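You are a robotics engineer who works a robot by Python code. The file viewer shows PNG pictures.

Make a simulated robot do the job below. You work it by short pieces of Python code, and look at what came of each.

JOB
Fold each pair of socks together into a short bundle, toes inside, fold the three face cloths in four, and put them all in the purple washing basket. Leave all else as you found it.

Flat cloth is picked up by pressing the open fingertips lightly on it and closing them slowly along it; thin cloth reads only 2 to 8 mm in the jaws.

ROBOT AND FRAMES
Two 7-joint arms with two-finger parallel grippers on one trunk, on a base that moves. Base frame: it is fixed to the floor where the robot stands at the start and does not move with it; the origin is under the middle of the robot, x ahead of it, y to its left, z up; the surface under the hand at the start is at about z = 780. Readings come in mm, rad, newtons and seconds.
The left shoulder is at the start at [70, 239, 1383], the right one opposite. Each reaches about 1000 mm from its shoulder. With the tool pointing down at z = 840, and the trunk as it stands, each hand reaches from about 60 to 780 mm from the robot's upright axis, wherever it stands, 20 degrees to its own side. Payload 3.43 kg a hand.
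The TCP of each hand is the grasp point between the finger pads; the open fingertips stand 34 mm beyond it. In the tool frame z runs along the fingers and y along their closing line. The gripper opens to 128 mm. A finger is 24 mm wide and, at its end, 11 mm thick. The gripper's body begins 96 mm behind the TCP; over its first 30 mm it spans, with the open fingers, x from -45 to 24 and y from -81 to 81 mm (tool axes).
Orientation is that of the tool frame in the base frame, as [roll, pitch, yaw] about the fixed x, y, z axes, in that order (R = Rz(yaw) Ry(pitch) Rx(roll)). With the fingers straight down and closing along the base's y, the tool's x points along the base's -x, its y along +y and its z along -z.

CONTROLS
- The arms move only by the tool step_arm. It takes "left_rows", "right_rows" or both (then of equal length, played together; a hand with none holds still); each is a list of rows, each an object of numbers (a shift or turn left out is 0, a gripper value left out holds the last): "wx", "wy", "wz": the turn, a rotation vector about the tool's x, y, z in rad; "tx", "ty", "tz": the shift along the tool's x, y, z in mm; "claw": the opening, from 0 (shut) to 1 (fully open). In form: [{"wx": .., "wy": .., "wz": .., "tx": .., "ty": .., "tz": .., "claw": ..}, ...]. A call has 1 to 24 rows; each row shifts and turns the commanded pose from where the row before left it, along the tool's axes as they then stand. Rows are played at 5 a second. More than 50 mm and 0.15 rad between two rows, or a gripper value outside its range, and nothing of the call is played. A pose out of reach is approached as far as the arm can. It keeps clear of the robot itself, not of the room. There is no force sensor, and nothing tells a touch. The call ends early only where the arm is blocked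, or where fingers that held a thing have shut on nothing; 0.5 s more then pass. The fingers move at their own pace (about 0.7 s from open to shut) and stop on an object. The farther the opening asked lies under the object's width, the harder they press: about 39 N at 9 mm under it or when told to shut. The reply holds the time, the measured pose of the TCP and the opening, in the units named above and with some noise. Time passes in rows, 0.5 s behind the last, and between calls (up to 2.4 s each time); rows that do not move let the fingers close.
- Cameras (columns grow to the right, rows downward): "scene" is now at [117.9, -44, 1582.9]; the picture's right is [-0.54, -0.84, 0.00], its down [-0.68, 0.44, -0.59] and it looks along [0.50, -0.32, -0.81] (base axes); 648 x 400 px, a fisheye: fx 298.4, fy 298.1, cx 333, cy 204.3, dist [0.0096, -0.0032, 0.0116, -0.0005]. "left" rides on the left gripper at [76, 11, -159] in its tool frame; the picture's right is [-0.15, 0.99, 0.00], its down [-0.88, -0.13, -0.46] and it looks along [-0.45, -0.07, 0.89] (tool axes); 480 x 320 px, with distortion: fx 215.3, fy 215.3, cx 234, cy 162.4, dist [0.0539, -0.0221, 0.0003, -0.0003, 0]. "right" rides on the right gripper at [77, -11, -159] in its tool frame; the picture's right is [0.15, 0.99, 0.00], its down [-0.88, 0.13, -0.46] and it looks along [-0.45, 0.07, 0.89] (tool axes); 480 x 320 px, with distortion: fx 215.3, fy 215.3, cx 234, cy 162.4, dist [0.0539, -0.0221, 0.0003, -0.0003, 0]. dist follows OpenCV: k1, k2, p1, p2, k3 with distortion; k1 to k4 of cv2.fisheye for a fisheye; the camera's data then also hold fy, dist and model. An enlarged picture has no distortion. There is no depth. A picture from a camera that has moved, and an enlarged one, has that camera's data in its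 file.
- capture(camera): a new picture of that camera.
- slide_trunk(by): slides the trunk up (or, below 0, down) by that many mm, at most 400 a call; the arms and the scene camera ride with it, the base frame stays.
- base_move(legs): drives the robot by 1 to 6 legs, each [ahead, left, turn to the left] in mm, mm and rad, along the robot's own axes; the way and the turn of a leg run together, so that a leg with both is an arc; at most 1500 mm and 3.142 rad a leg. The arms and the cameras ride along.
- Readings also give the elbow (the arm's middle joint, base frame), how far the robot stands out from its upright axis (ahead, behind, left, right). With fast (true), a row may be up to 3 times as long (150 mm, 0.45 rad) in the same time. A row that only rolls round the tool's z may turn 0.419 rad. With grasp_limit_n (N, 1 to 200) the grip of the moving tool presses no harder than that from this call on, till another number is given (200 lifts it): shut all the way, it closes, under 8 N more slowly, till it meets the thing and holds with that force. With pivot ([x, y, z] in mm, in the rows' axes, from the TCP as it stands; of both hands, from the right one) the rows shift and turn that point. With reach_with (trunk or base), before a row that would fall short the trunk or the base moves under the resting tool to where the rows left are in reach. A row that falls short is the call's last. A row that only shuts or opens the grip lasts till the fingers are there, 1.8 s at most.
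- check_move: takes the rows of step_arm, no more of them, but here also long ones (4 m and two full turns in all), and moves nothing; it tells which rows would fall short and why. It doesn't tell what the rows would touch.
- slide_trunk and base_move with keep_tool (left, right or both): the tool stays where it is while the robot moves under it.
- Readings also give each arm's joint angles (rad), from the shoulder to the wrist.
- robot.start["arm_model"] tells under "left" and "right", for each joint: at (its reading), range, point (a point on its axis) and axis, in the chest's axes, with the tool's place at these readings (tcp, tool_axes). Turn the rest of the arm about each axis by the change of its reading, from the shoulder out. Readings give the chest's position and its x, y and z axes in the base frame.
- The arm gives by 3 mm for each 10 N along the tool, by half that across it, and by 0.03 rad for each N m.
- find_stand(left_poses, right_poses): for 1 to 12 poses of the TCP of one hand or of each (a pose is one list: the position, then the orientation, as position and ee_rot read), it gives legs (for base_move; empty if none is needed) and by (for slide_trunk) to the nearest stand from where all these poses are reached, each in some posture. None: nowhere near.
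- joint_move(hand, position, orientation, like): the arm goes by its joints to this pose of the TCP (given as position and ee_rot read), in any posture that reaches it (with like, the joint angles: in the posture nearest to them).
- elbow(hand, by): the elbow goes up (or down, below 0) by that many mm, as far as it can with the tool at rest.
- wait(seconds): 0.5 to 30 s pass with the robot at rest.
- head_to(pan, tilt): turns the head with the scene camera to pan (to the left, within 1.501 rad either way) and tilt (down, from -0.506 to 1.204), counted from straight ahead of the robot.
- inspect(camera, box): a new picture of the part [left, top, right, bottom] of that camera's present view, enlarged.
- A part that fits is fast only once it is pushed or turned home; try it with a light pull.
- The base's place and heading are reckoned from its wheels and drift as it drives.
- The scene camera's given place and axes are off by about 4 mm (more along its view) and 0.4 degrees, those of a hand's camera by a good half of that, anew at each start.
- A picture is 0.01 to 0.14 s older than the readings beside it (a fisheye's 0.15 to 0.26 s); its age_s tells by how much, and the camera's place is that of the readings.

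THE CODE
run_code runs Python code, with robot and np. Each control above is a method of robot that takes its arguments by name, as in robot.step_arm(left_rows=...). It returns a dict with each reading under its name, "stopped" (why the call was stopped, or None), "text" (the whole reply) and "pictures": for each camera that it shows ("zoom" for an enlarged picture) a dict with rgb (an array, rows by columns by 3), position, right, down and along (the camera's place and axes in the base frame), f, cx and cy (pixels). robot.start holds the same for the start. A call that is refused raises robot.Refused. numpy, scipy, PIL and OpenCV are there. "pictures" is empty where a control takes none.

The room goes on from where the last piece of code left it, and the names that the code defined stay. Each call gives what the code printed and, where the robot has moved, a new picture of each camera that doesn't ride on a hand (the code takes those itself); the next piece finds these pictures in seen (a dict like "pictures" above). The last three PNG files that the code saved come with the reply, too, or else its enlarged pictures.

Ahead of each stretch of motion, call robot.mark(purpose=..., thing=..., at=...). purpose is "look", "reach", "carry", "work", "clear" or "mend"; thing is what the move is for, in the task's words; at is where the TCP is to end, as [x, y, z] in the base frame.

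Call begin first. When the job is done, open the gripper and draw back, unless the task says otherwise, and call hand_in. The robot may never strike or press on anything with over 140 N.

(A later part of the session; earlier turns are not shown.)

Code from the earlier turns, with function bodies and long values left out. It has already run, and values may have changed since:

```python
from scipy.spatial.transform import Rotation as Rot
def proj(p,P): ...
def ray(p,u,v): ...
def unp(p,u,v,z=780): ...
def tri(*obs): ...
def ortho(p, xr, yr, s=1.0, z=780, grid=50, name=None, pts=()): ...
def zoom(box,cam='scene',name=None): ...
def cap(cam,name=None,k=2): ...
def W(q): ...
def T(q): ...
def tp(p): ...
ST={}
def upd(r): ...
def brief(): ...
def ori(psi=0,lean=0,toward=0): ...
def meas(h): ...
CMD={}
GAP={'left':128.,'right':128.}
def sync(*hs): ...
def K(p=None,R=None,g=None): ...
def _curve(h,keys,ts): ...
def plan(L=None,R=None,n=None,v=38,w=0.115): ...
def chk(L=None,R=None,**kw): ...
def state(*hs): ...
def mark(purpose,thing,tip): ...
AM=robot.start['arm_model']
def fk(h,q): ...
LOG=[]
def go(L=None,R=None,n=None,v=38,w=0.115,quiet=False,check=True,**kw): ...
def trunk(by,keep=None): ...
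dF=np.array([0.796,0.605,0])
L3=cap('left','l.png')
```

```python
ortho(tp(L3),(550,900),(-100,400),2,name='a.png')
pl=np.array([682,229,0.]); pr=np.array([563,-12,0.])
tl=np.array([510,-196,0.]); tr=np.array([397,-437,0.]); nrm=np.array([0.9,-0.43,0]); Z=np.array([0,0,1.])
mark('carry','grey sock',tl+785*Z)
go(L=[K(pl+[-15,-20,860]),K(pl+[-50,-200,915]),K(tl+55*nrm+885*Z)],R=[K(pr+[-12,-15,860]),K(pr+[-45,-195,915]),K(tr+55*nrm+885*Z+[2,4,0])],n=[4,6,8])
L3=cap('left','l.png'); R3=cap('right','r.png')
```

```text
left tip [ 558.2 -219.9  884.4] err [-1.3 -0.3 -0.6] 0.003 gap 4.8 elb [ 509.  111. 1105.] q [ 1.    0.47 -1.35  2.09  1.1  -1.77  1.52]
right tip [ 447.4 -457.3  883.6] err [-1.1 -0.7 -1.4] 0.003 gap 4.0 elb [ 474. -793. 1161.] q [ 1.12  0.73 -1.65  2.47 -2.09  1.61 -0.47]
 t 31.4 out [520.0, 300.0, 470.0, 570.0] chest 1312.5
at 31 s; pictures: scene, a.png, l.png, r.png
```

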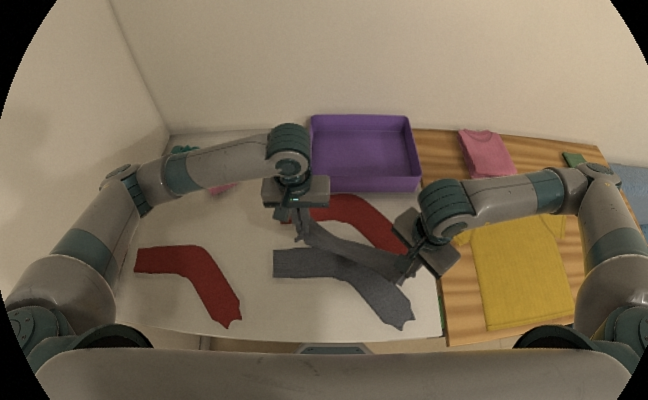

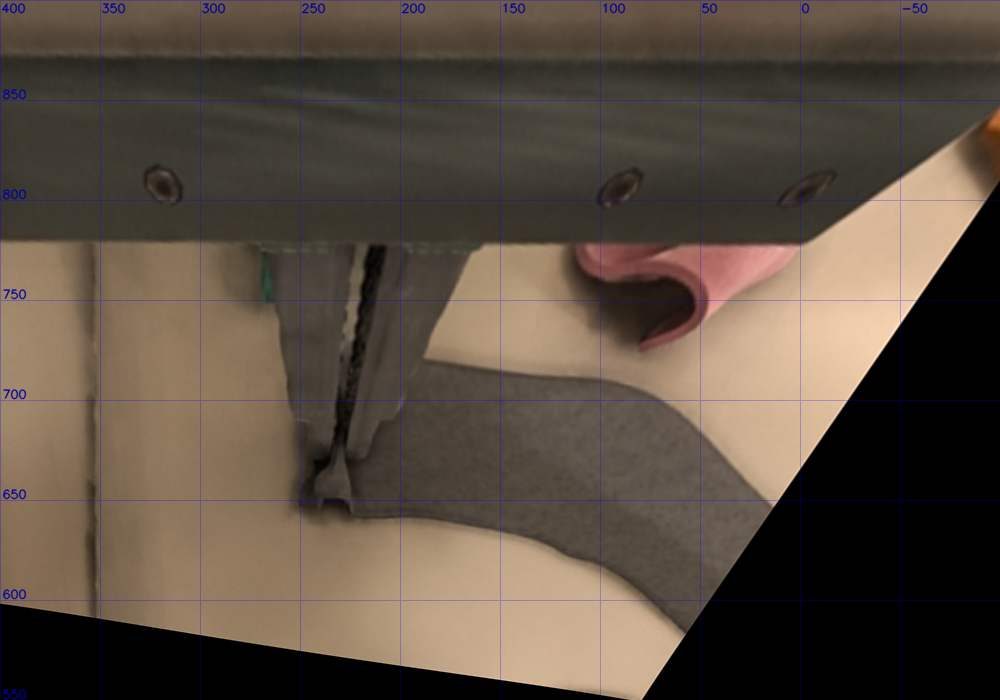

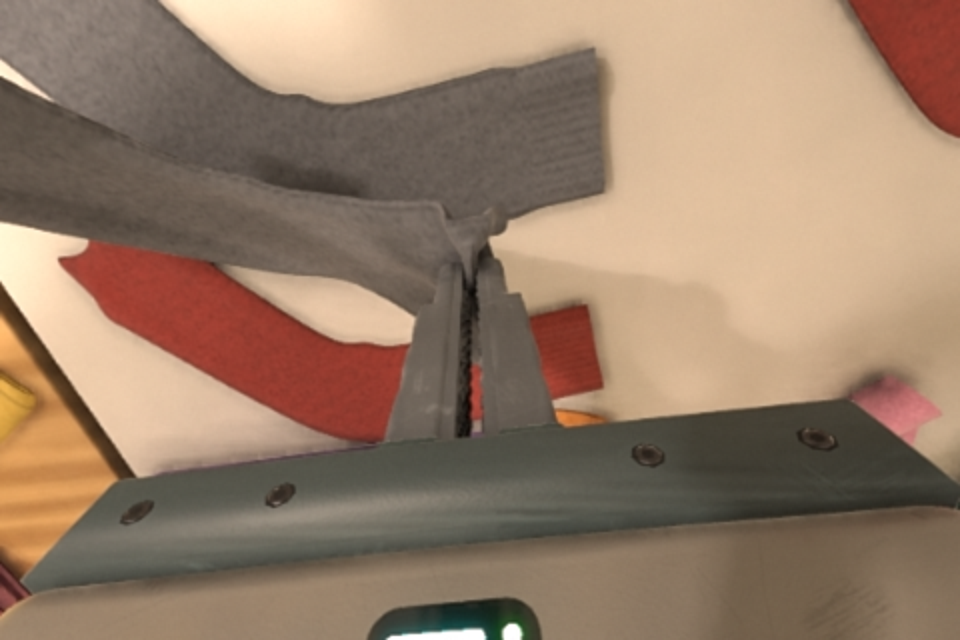

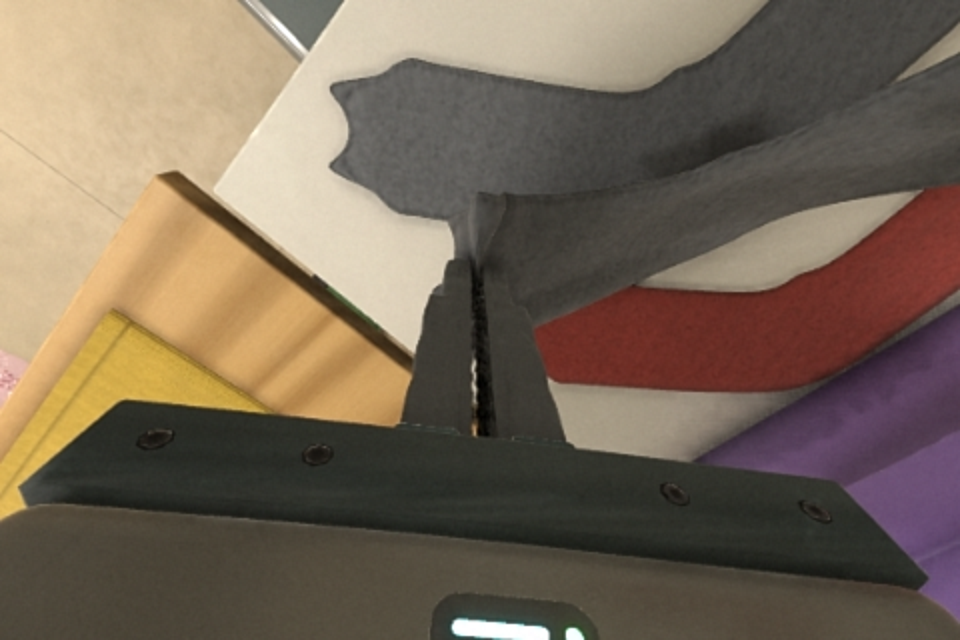

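```python
Z2=zoom([265,190,425,340],name='a.png')
ortho(tp(Z2),(280,760),(-600,-80),2,name='b.png');
zl=zoom([0,0,280,200],'left','c.png')
```

```text
at 31 s; pictures: a.png, b.png, c.png
```

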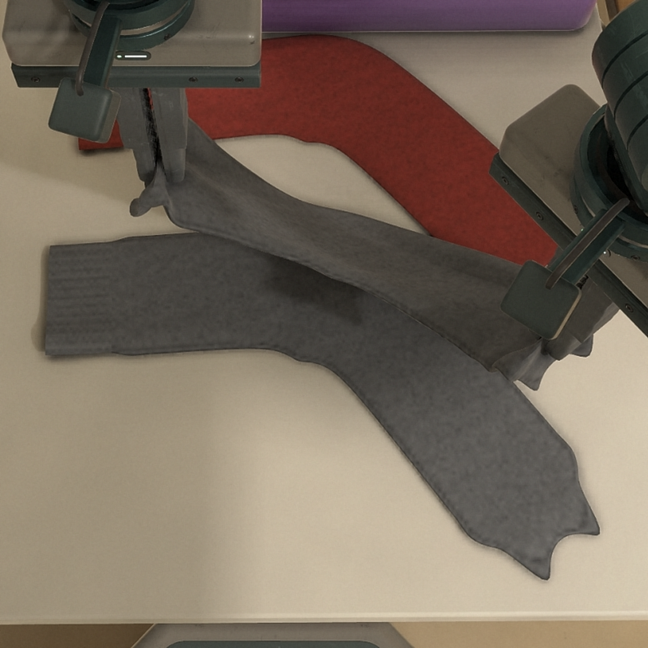

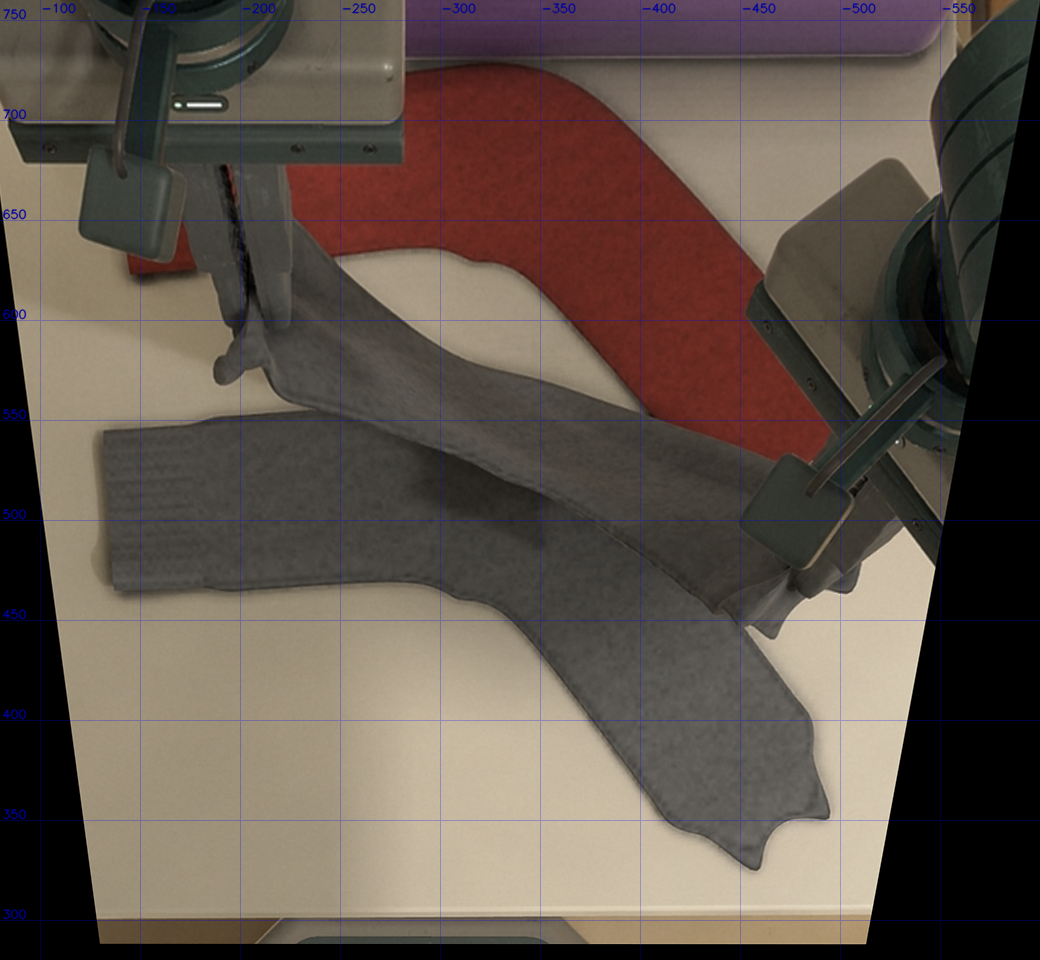

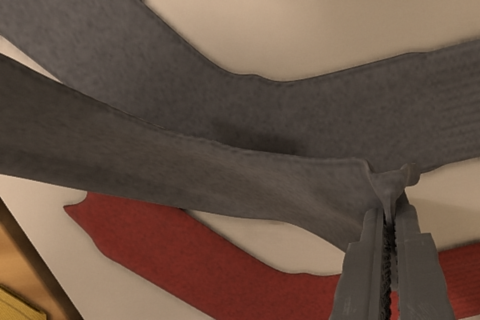

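```python
off=np.array([2,4,0])
go(L=[K(tl+72*nrm+878*Z),K(tl+48*nrm+848*Z),K(tl+14*nrm+812*Z),K(tl+788*Z)],R=[K(tr+off+72*nrm+878*Z),K(tr+off+48*nrm+848*Z),K(tr+off+14*nrm+812*Z),K(tr+off+788*Z)],n=[2,3,3,3])
Z2=zoom([265,190,425,340],name='a.png')
L3=cap('left','l.png'); R3=cap('right','r.png')
```

```text
left tip [ 508.9 -195.2  786.8] err [-1.1  0.8 -1.2] 0.003 gap 4.8 elb [ 457.  139. 1058.] q [ 0.84  0.54 -1.47  2.1   0.88 -1.63  1.5 ]
right tip [ 398.6 -433.1  787.2] err [-0.4 -0.1 -0.8] 0.003 gap 4.0 elb [ 446. -765. 1084.] q [ 0.9   0.65 -1.78  2.38 -2.39  1.57 -0.43]
 t 34.0 out [460.0, 300.0, 500.0, 550.0] chest 1312.9
at 34 s; pictures: scene, a.png, l.png, r.png
```

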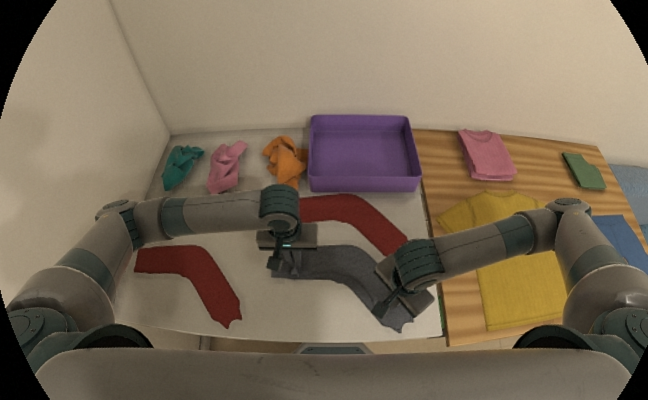

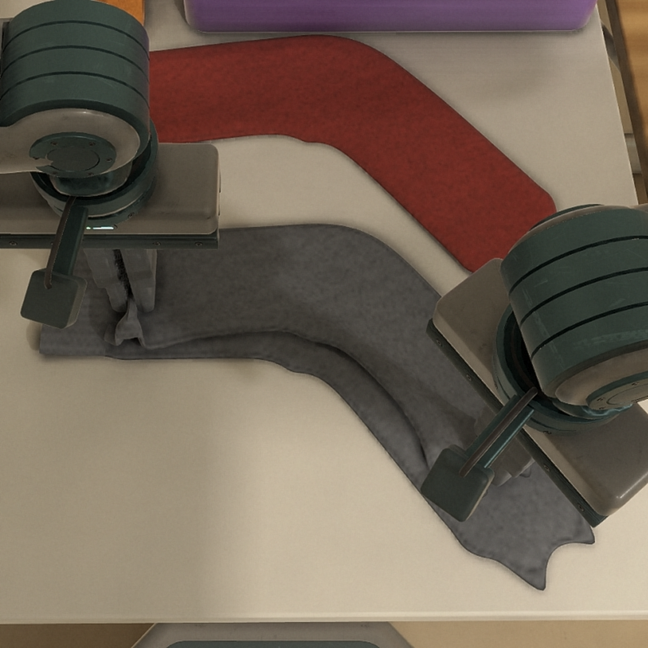

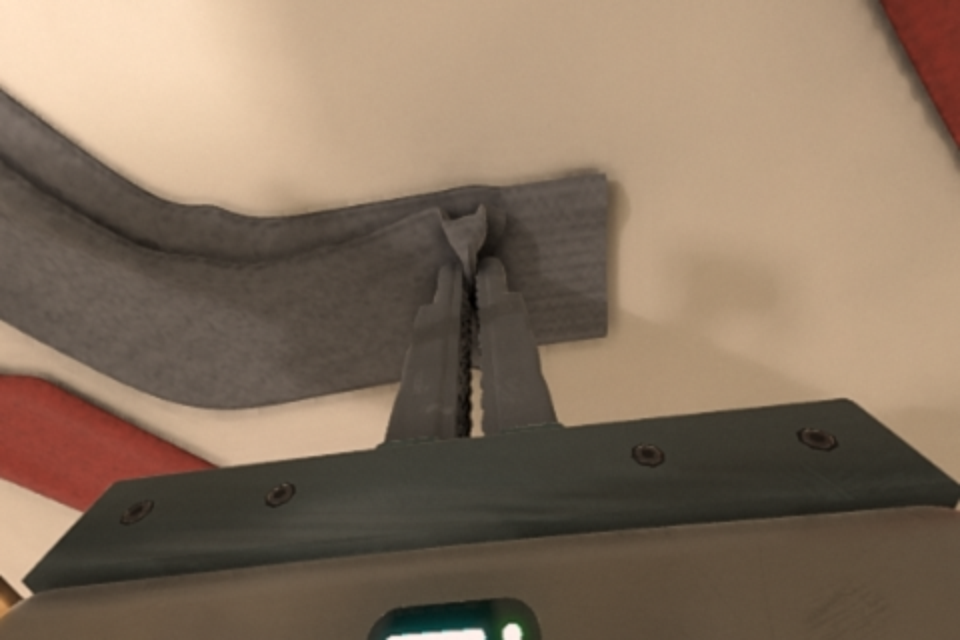

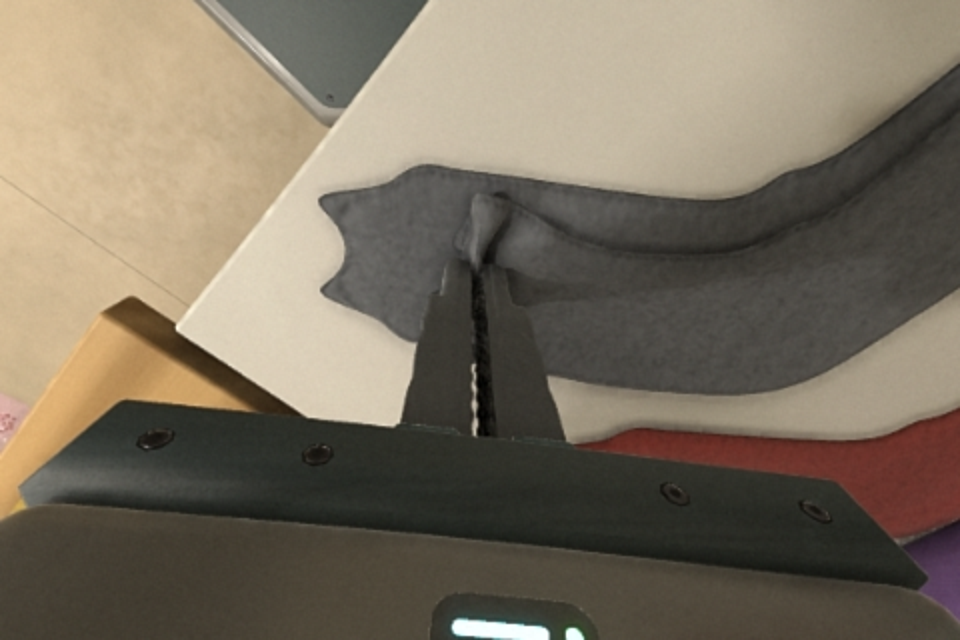

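```python
mark('carry','grey sock',[505,-168,790])
dF=np.array([0.79,0.61,0])
go(L=[K([504,-186,789]),K([504,-164,790],None,56),K([504,-164,805])],R=[K([388,-439,789]),K(np.array([388,-439,790])-22*dF,None,56),K(np.array([388,-439,805])-22*dF)],n=[2,4,2])
L3=cap('left','l.png'); R3=cap('right','r.png')
Z2=zoom([265,190,425,340],name='a.png')
```

```text
left tip [ 503.5 -163.1  803.7] err [-0.5  0.9 -1.3] 0.004 gap 55.9 elb [ 447.  172. 1072.] q [ 0.84  0.62 -1.44  2.17  0.91 -1.64  1.49]
right tip [ 369.9 -452.4  803.4] err [-0.8  0.  -1.6] 0.002 gap 55.9 elb [ 432. -784. 1086.] q [ 0.88  0.7  -1.79  2.49 -2.42  1.61 -0.39]
 t 36.3 out [460.0, 300.0, 530.0, 570.0] chest 1312.9
at 36 s; pictures: scene, l.png, r.png, a.png
```

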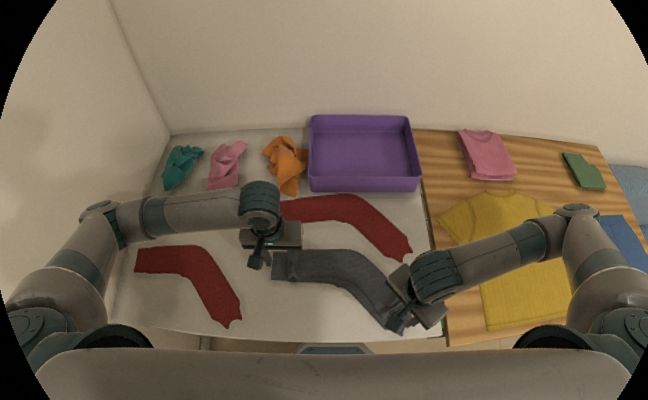

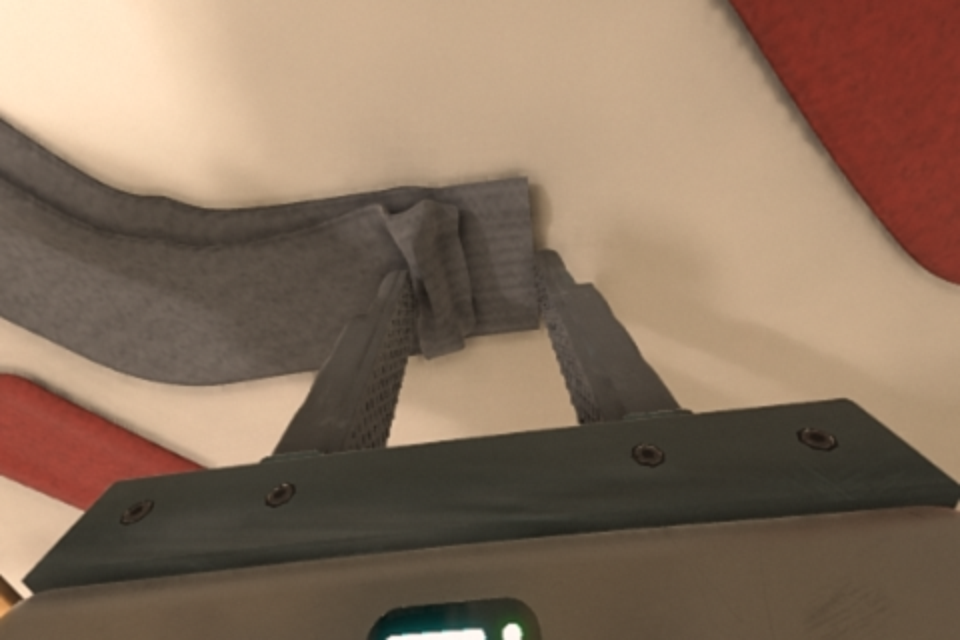

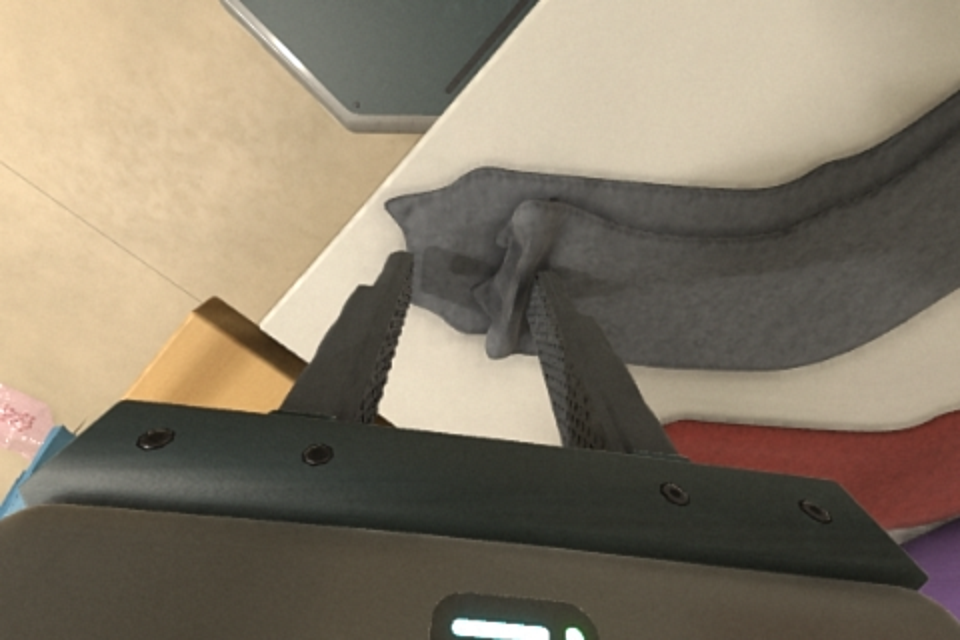

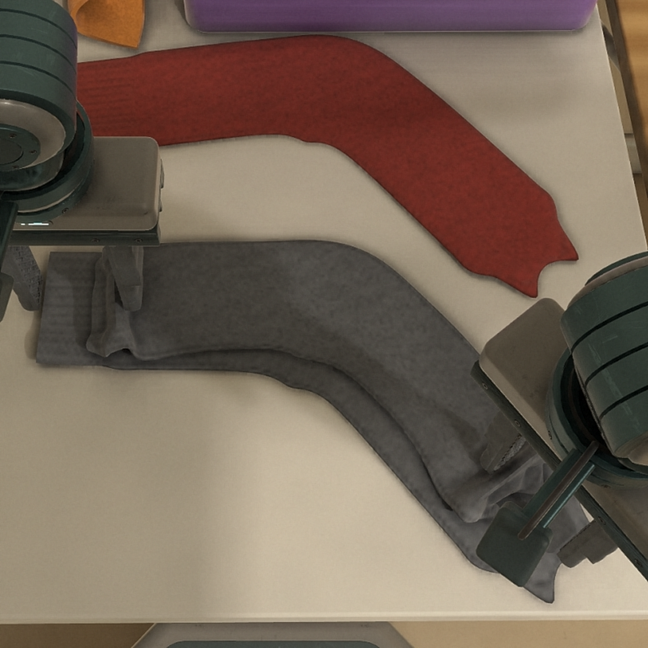

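```python
zl=zoom([160,70,290,200],'left','a.png'); zr=zoom([180,70,310,200],'right','b.png')
Z2=zoom([265,190,425,340]); ortho(tp(Z2),(280,620),(-560,-80),2,name='c.png');
```

```text
at 36 s; pictures: a.png, b.png, c.png
```

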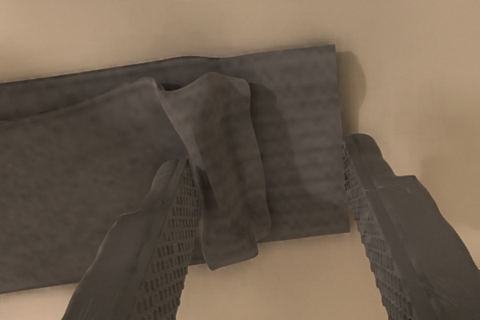

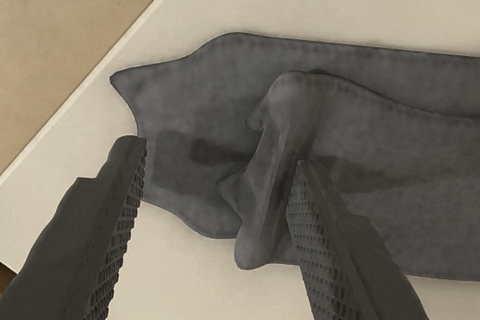

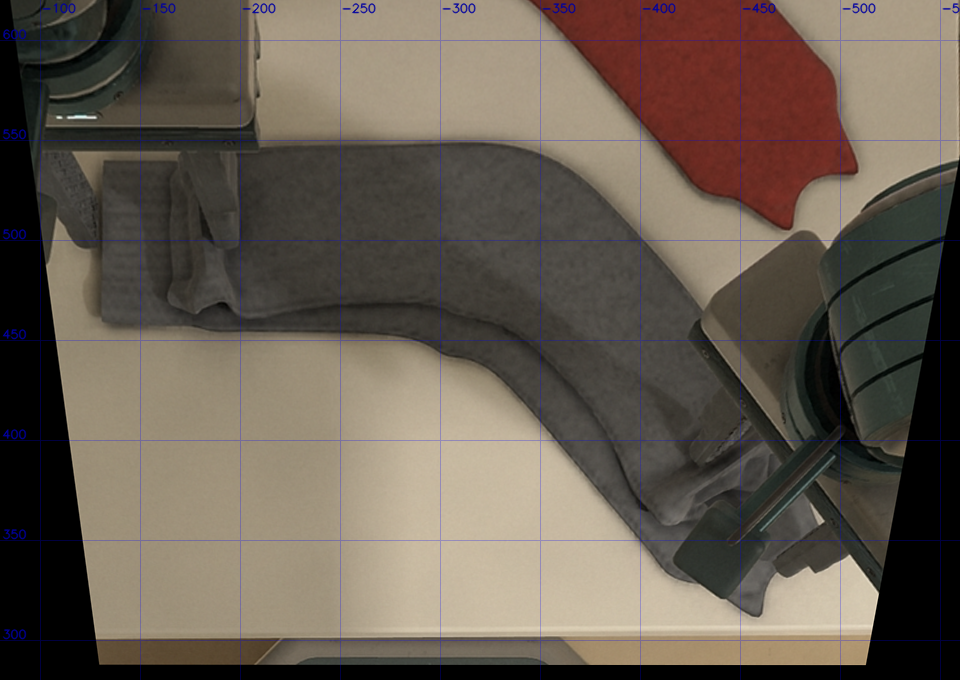

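```python
R3=cap('right'); L3=cap('left')
ortho(tp(R3),(280,580),(-560,-260),3,z=783,name='a.png',grid=20); ortho(tp(L3),(400,600),(-360,-60),3,z=783,name='b.png',grid=20);
```

```text
at 36 s; pictures: a.png, b.png
```

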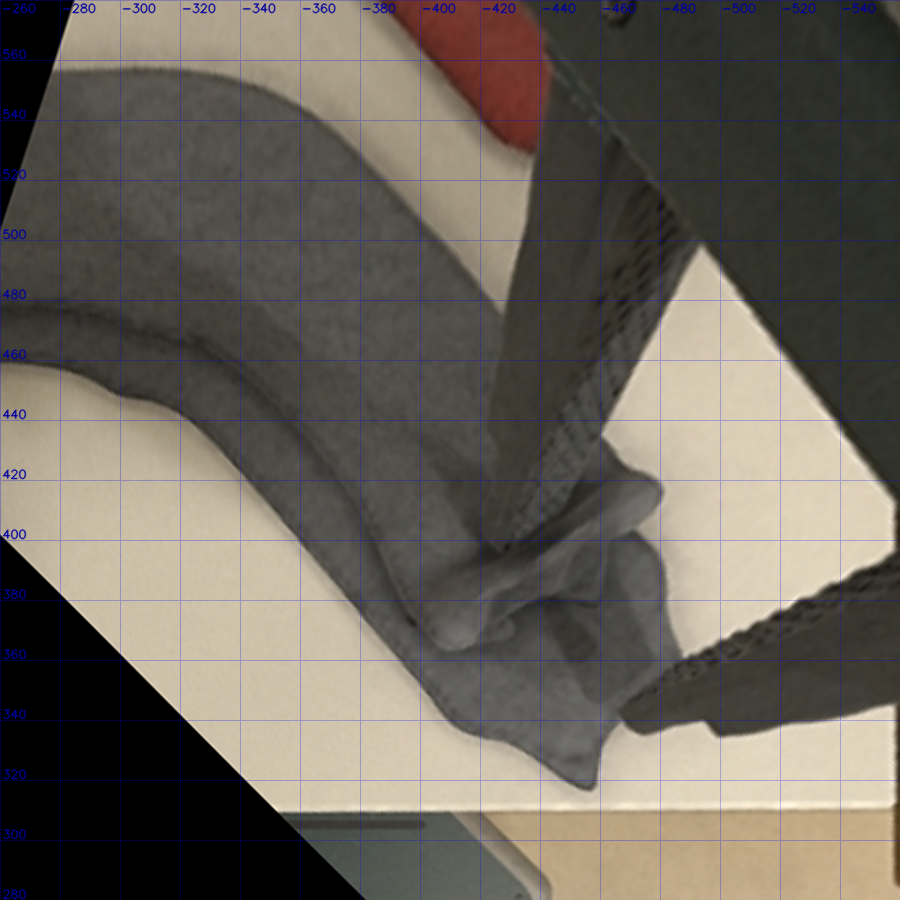

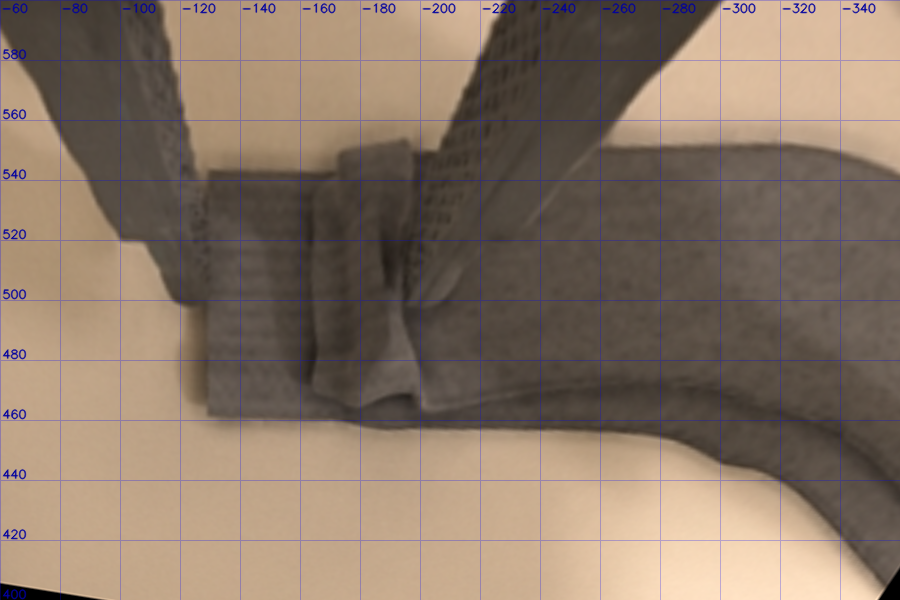

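```python
mark('reach','toes of the grey socks',[375,-443,781])
dF=np.array([0.77,0.64,0]); c=np.array([375,-443,0.])
go(L=[K([504,-150,850]),K([505,-50,875])],R=[K(c+800*Z,ori(-50,2,-140),62),K(c+780.5*Z)],n=[2,3])
mark('work','toes of the grey socks',c+22*dF+781*Z)
go(R=[K(c+26*dF+780.5*Z,None,0),K()],n=[6,1])
R3=cap('right','r.png'); zr=zoom([180,70,310,200],'right','b.png')
```

```text
left tip [503.8 -49.5 873.7] err [-1.2  0.5 -1.3] 0.003 gap 55.9 elb [ 399.  272. 1147.] q [ 0.92  0.93 -1.34  2.33  1.08 -1.61  1.35]
right tip [ 374.1 -442.1  783. ] err [-0.9  0.9  2.5] 0.002 gap 61.7 elb [ 427. -780. 1077.] q [ 0.86  0.69 -1.82  2.44 -2.5   1.56 -0.45]
 t 38.5 out [450.0, 300.0, 640.0, 560.0] chest 1312.1
right tip [ 394.  -425.5  783.2] err [-1.   0.9  2.7] 0.004 gap 6.3 elb [ 445. -765. 1080.] q [ 0.89  0.65 -1.8   2.4  -2.44  1.55 -0.45]
 t 40.0 out [450.0, 300.0, 640.0, 550.0] chest 1311.8
at 40 s; pictures: scene, r.png, b.png
```

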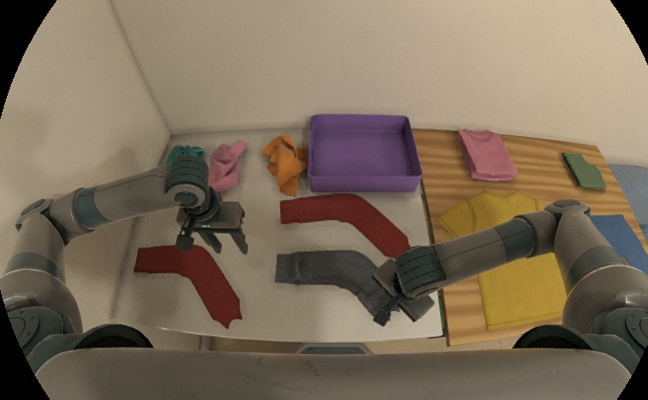

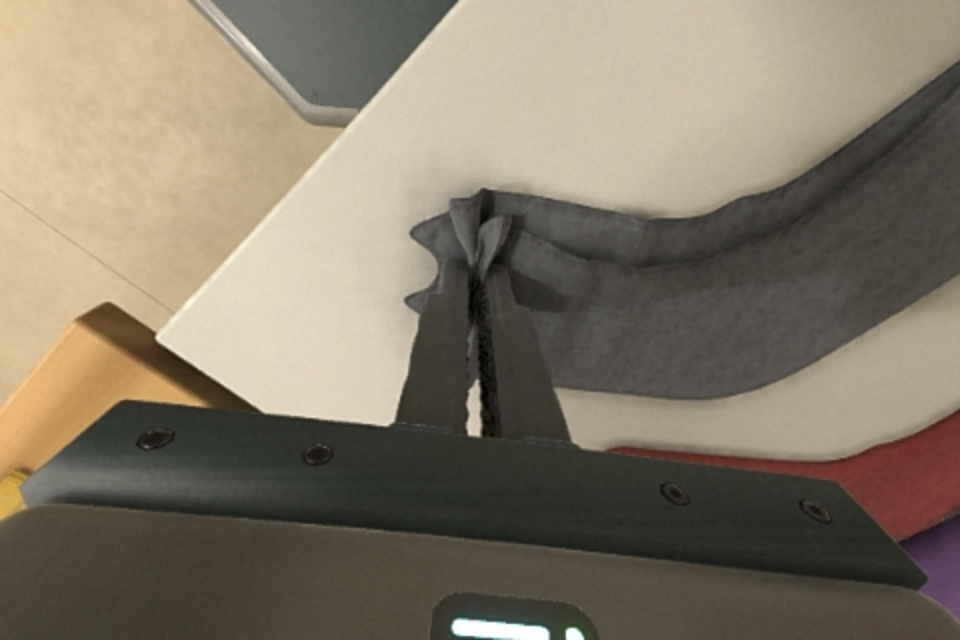

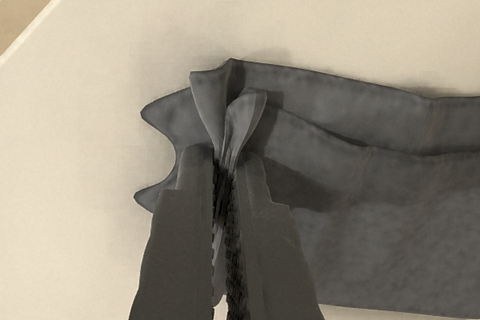

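```python
def jac(h,q):
    p,Rm,pts,axs=fk(h,q)
    return p,Rm,pts,np.vstack([np.cross(axs,p-pts).T/1000,axs.T])
def simik(h,q,poses,Wt=None):
    q=np.array(q,float); Wt=np.ones(7) if Wt is None else np.array(Wt,float); out=[]
    p0,R0_,_,_=fk(h,q); first=True
    for p,Rm,*_ in poses:
        for it in range(6):
            pc,Rc,pts,J=jac(h,q)
            e=np.concatenate([(p+[-3,0,2.7]-pc)/1000,Rot.from_matrix(Rm@Rc.T).as_rotvec()])
            Jw=J/Wt; dq=(Jw.T@np.linalg.solve(Jw@Jw.T+1e-5*np.eye(6),e))/Wt
            q=q+dq*(0.5 if it<2 else 1)
        out.append((q.copy(),fk(h,q)[2]))
    return out
def line(a,b,n=10,Ra=None): return [(np.array(a)+(np.array(b)-np.array(a))*(i+1)/n,ori(0) if Ra is None else Ra) for i in range(n)]
tests=[([0.84,0.62,-1.44,2.17,0.91,-1.64,1.49],line([504,-163,804],[504,-150,850],3)+line([504,-150,850],[504,-50,874]),[0.92,0.93,-1.34,2.33,1.08,-1.61,1.35]),
([0.44,0.7,-0.2,1.38,0.72,-1.72,0.03],line([682,230,782],[667,209,860],3)+line([667,209,860],[632,29,915])+line([632,29,915],[558,-220,884]),[1.0,0.47,-1.35,2.09,1.1,-1.77,1.52]),
([1.0,0.47,-1.35,2.09,1.1,-1.77,1.52],line([558,-220,884],[509,-195,787]),[0.84,0.54,-1.47,2.1,0.88,-1.63,1.5])]
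for q0,ps,q1 in tests:
    o=simik('left',q0,ps); print(o[-1][0].round(2),q1,o[-1][1][3].round(),fk('left',q1)[2][3].round())
```

```text
[ 0.92  0.92 -1.33  2.33  1.09 -1.62  1.35] [0.92, 0.93, -1.34, 2.33, 1.08, -1.61, 1.35] [ 400.  273. 1144.] [ 397.  276. 1146.]
[ 0.46  0.1  -0.63  2.08  0.49 -2.35  0.9 ] [1.0, 0.47, -1.35, 2.09, 1.1, -1.77, 1.52] [383. -26. 940.] [ 506.  117. 1103.]
[ 0.84  0.53 -1.46  2.09  0.89 -1.64  1.51] [0.84, 0.54, -1.47, 2.1, 0.88, -1.63, 1.5] [ 459.  140. 1057.] [ 457.  143. 1057.]
at 40 s; pictures: none, as the robot has not moved
```

```python
def simik(h,q,poses):
    q=np.array(q,float); out=[]; lim=np.array(AM[h]['range'])
    for p,Rm,*_ in poses:
        for it in range(6):
            pc,Rc,pts,J=jac(h,q)
            e=np.concatenate([(p+[-3,0,2.7]-pc)/1000,Rot.from_matrix(Rm@Rc.T).as_rotvec()])
            Wt=np.ones(7)
            for k in range(2):
                Jw=J/Wt; dq=(Jw.T@np.linalg.solve(Jw@Jw.T+1e-5*np.eye(6),e))/Wt
                room=np.where(dq>0,lim[:,1]-q,q-lim[:,0]); Wt=np.where(room<0.22,np.array([1,3,1,1,5,8,5.]),1.)
            q=q+dq*(0.5 if it<2 else 1)
        out.append((q.copy(),fk(h,q)[2]))
    return out
for q0,ps,q1 in tests:
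    o=simik('left',q0,ps); print(o[-1][0].round(2),q1,o[-1][1][3].round())
def pred(L=None,R=None,**kw):
    out,poses=plan(L,R,**kw); res={}
    for h in poses:
        o=simik(h,ST[h+'_joint angles'],poses[h]); E=np.array([x[1][3] for x in o]); Q=np.array([x[0] for x in o]); res[h]=(E,Q)
    return res
def show(L=None,R=None,**kw):
    for h,(E,Q) in pred(L,R,**kw).items(): print(h,'elbow v',E[:,1].min().round(),E[:,1].max().round(),'zmin',E[:,2].min().round(),'end',E[-1].round(),'q end',Q[-1].round(2),'|q|max',np.abs(Q).max(0).round(2))
    return chk(L,R,**kw)
_go=go
def go(L=None,R=None,n=None,v=38,w=0.115,wall=258,**kw):
    if L:
        E,Q=pred(L,None,n=n,v=v,w=w)['left']; now=T(ST['left_elbow'])[1]
        if E[:,1].max()>max(wall,now+6): print('elbow',E[:,1].round()); raise RuntimeError('left elbow near wall; nothing moved')
    return _go(L,R,n,v,w,**kw)
Rk=[K([408,-412,822],ori(-47,0,45)),K([438,-375,850],ori(-38,10,55)),K([462,-335,838],ori(-29,18,62)),K([473,-311,812],ori(-25,22,65))]
show(R=Rk,n=[3,3,3,3])
```

```text
[ 0.92  0.92 -1.33  2.33  1.09 -1.62  1.35] [0.92, 0.93, -1.34, 2.33, 1.08, -1.61, 1.35] [ 400.  273. 1144.]
[ 0.93  0.44 -1.25  2.08  1.06 -1.85  1.48] [1.0, 0.47, -1.35, 2.09, 1.1, -1.77, 1.52] [ 496.  104. 1079.]
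[ 0.84  0.53 -1.46  2.09  0.89 -1.64  1.51] [0.84, 0.54, -1.47, 2.1, 0.88, -1.63, 1.5] [ 459.  140. 1057.]
right elbow v -760.0 -551.0 zmin 1088.0 end [ 551. -551. 1120.] q end [ 1.12  0.13 -1.77  1.83 -1.84  1.76 -0.93] |q|max [1.14 0.65 1.79 2.42 2.4  1.76 0.93]
rows 12 every row is in reach
at 40 s; pictures: scene
```

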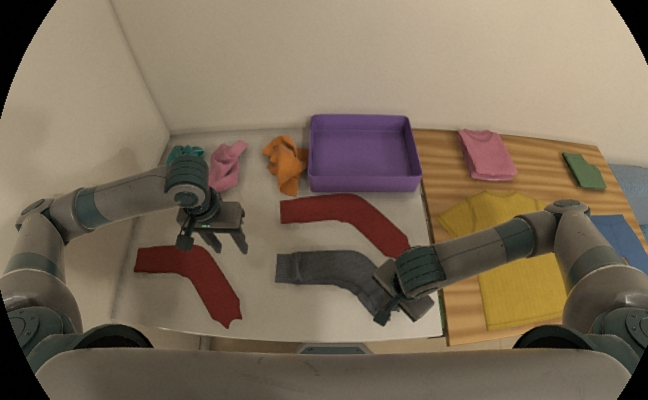

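```python
mark('work','toes of the grey socks',[473,-311,812])
go(R=Rk,n=[3,3,3,3])
R3=cap('right','r.png'); L3=cap('left','l.png'); Z2=zoom([265,190,425,340],name='a.png')
```

```text
right tip [ 472.  -311.1  811.2] err [-1.  -0.1 -0.8] 0.008 gap 6.1 elb [ 558. -549. 1133.] q [ 1.16  0.12 -1.82  1.83 -1.82  1.71 -0.9 ]
 t 43.7 out [540.0, 300.0, 640.0, 320.0] chest 1313.3
at 44 s; pictures: scene, r.png, l.png, a.png
```

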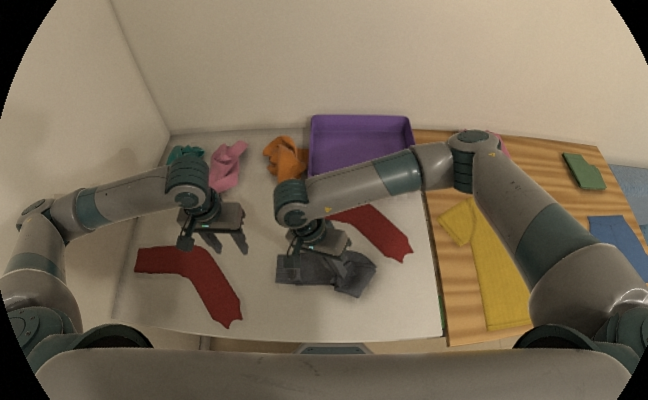

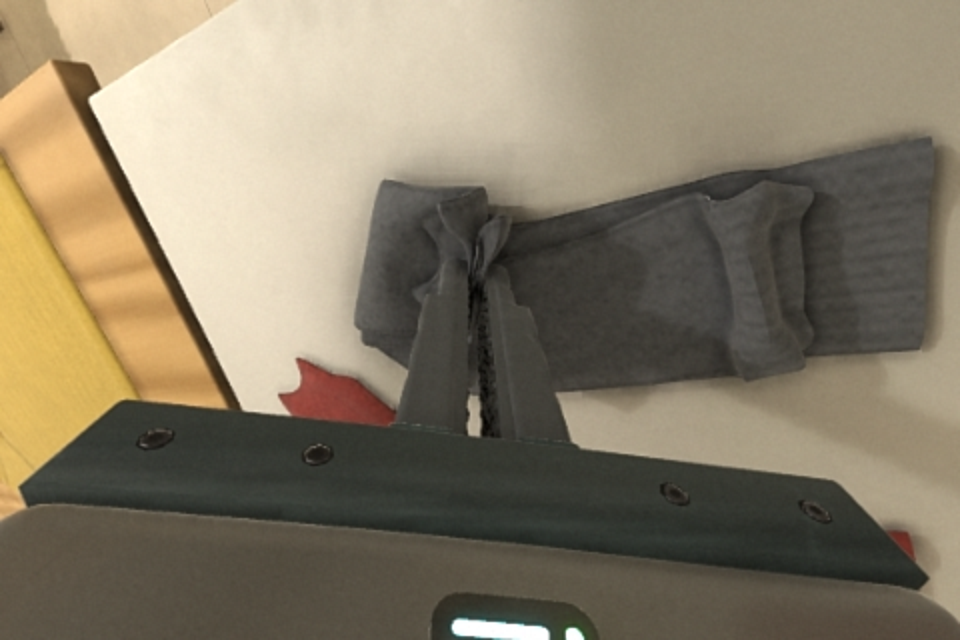

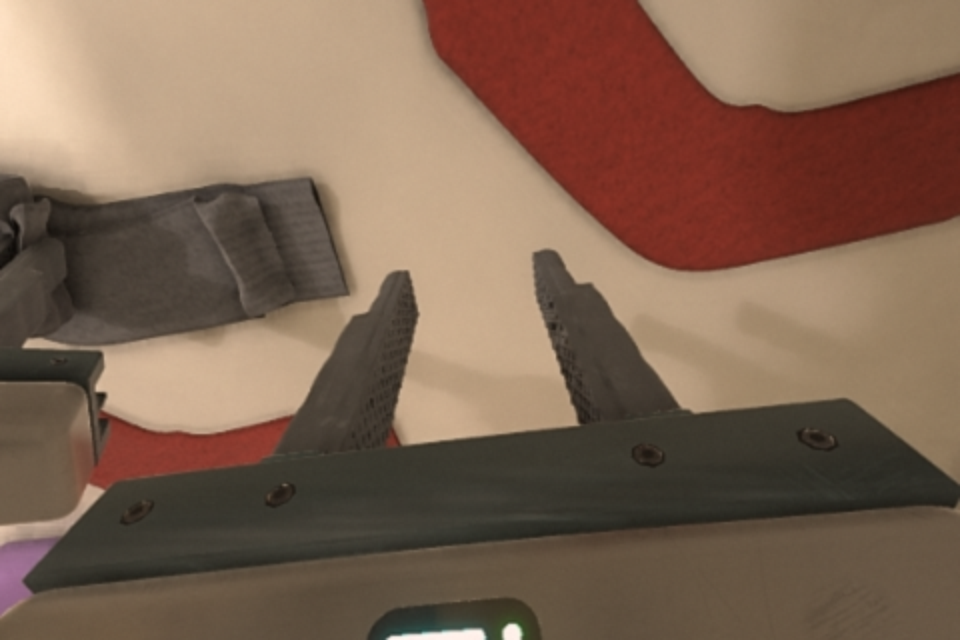

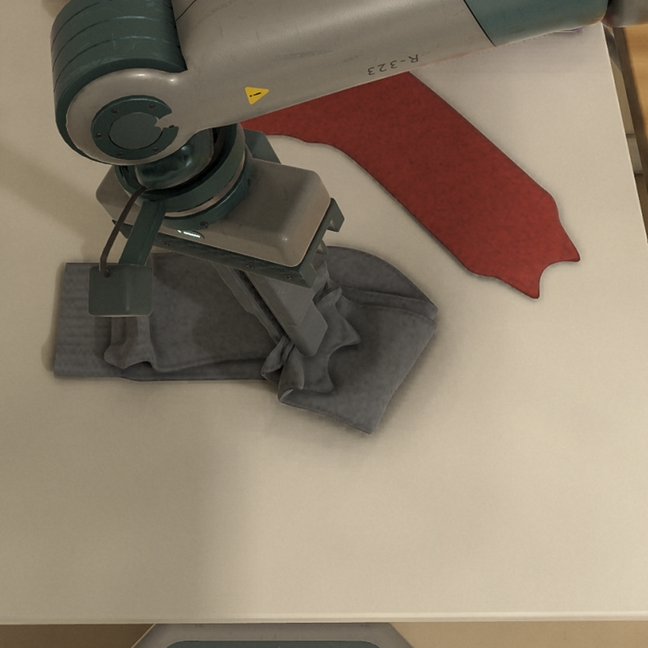

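```python
ortho(tp(Z2),(360,620),(-460,-100),2.5,z=785,name='a.png',grid=20); ortho(tp(R3),(360,620),(-460,-100),2.5,z=785,name='b.png',grid=20);
```

```text
at 44 s; pictures: a.png, b.png
```

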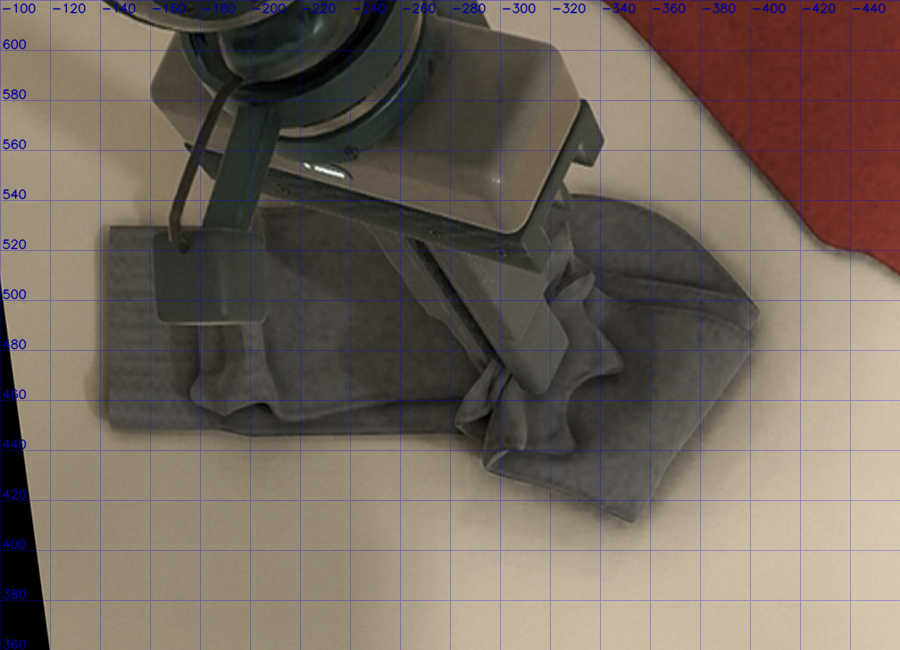

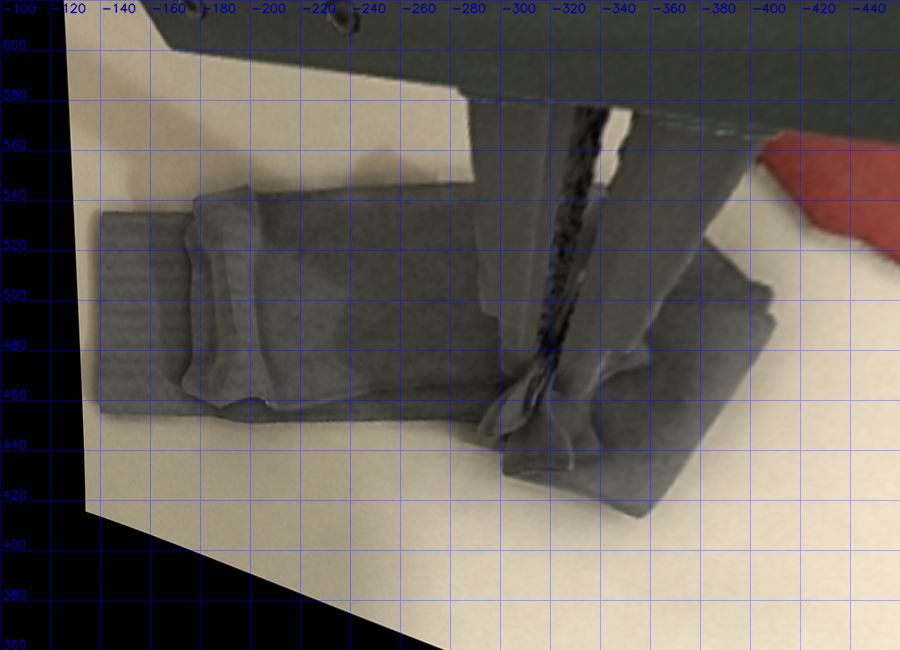

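```python
go(R=[K([486,-294,808],ori(-20,22,70)),K([488,-289,812],None,40)],n=[2,2],quiet=True)
mark('clear','toes of the grey socks',[470,-430,890])
go(R=[K([496,-275,860],ori(-20,12,70)),K([470,-440,890],ori(-20,0,70))],n=[2,4])
R3=cap('right','r.png'); L3=cap('left','l.png'); Z2=zoom([265,200,405,320],name='a.png')
```

```text
right tip [ 468.9 -440.2  888.9] err [-1.1 -0.2 -1.1] 0.003 gap 40.1 elb [ 501. -776. 1194.] q [ 1.24  0.68 -1.75  2.41 -2.03  1.52 -1.02]
 t 46.8 out [490.0, 300.0, 640.0, 560.0] chest 1313.3
at 47 s; pictures: scene, r.png, l.png, a.png
```

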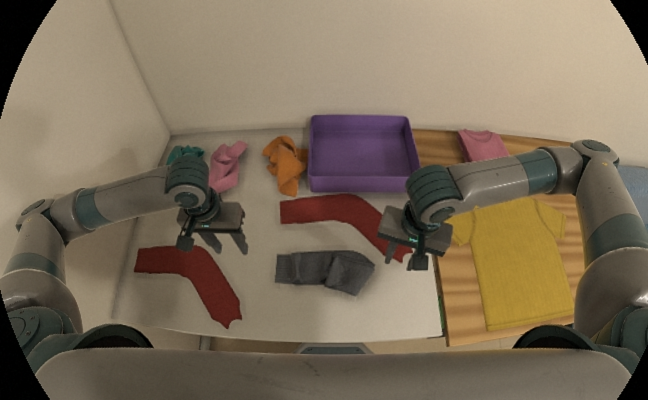

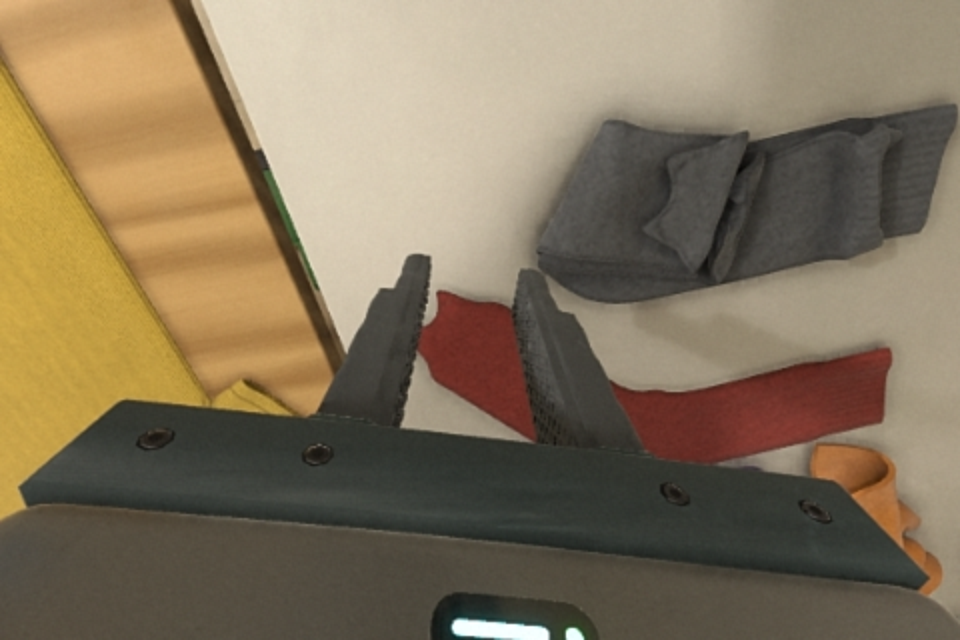

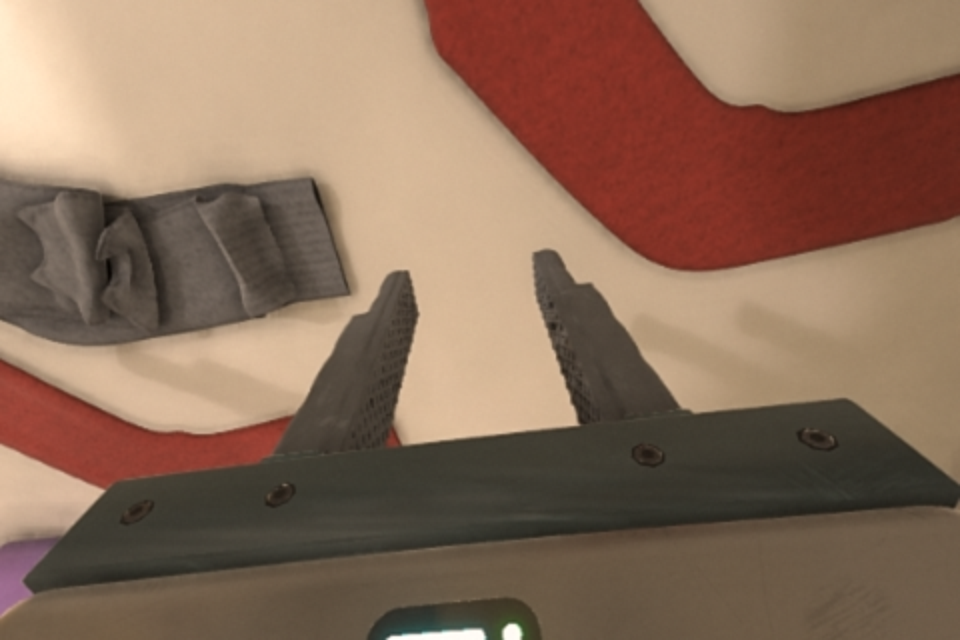

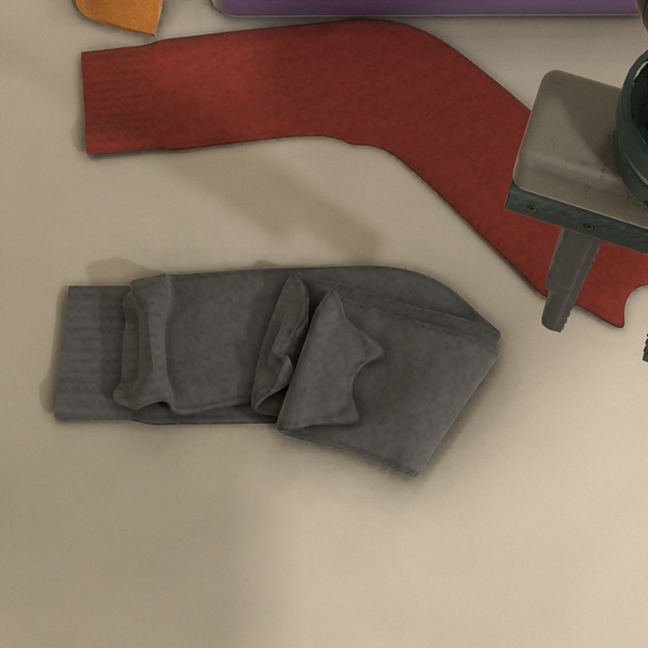

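```python
mark('reach','cuffs of the grey socks',[494,-157,781])
go(L=[K([496,-140,830],ori(0,2,90),27),K([494,-157,798])],n=[4,2])
L3=cap('left','l.png'); ortho(tp(L3),(400,600),(-360,-60),3,z=783,name='b.png',grid=20);
```

```text
left tip [ 493.5 -156.8  796.8] err [-0.5  0.2 -1.2] 0.007 gap 26.0 elb [ 432.  187. 1070.] q [ 0.81  0.66 -1.44  2.2   0.88 -1.59  1.47]
 t 49.4 out [490.0, 300.0, 550.0, 560.0] chest 1312.3
at 49 s; pictures: scene, l.png, b.png
```

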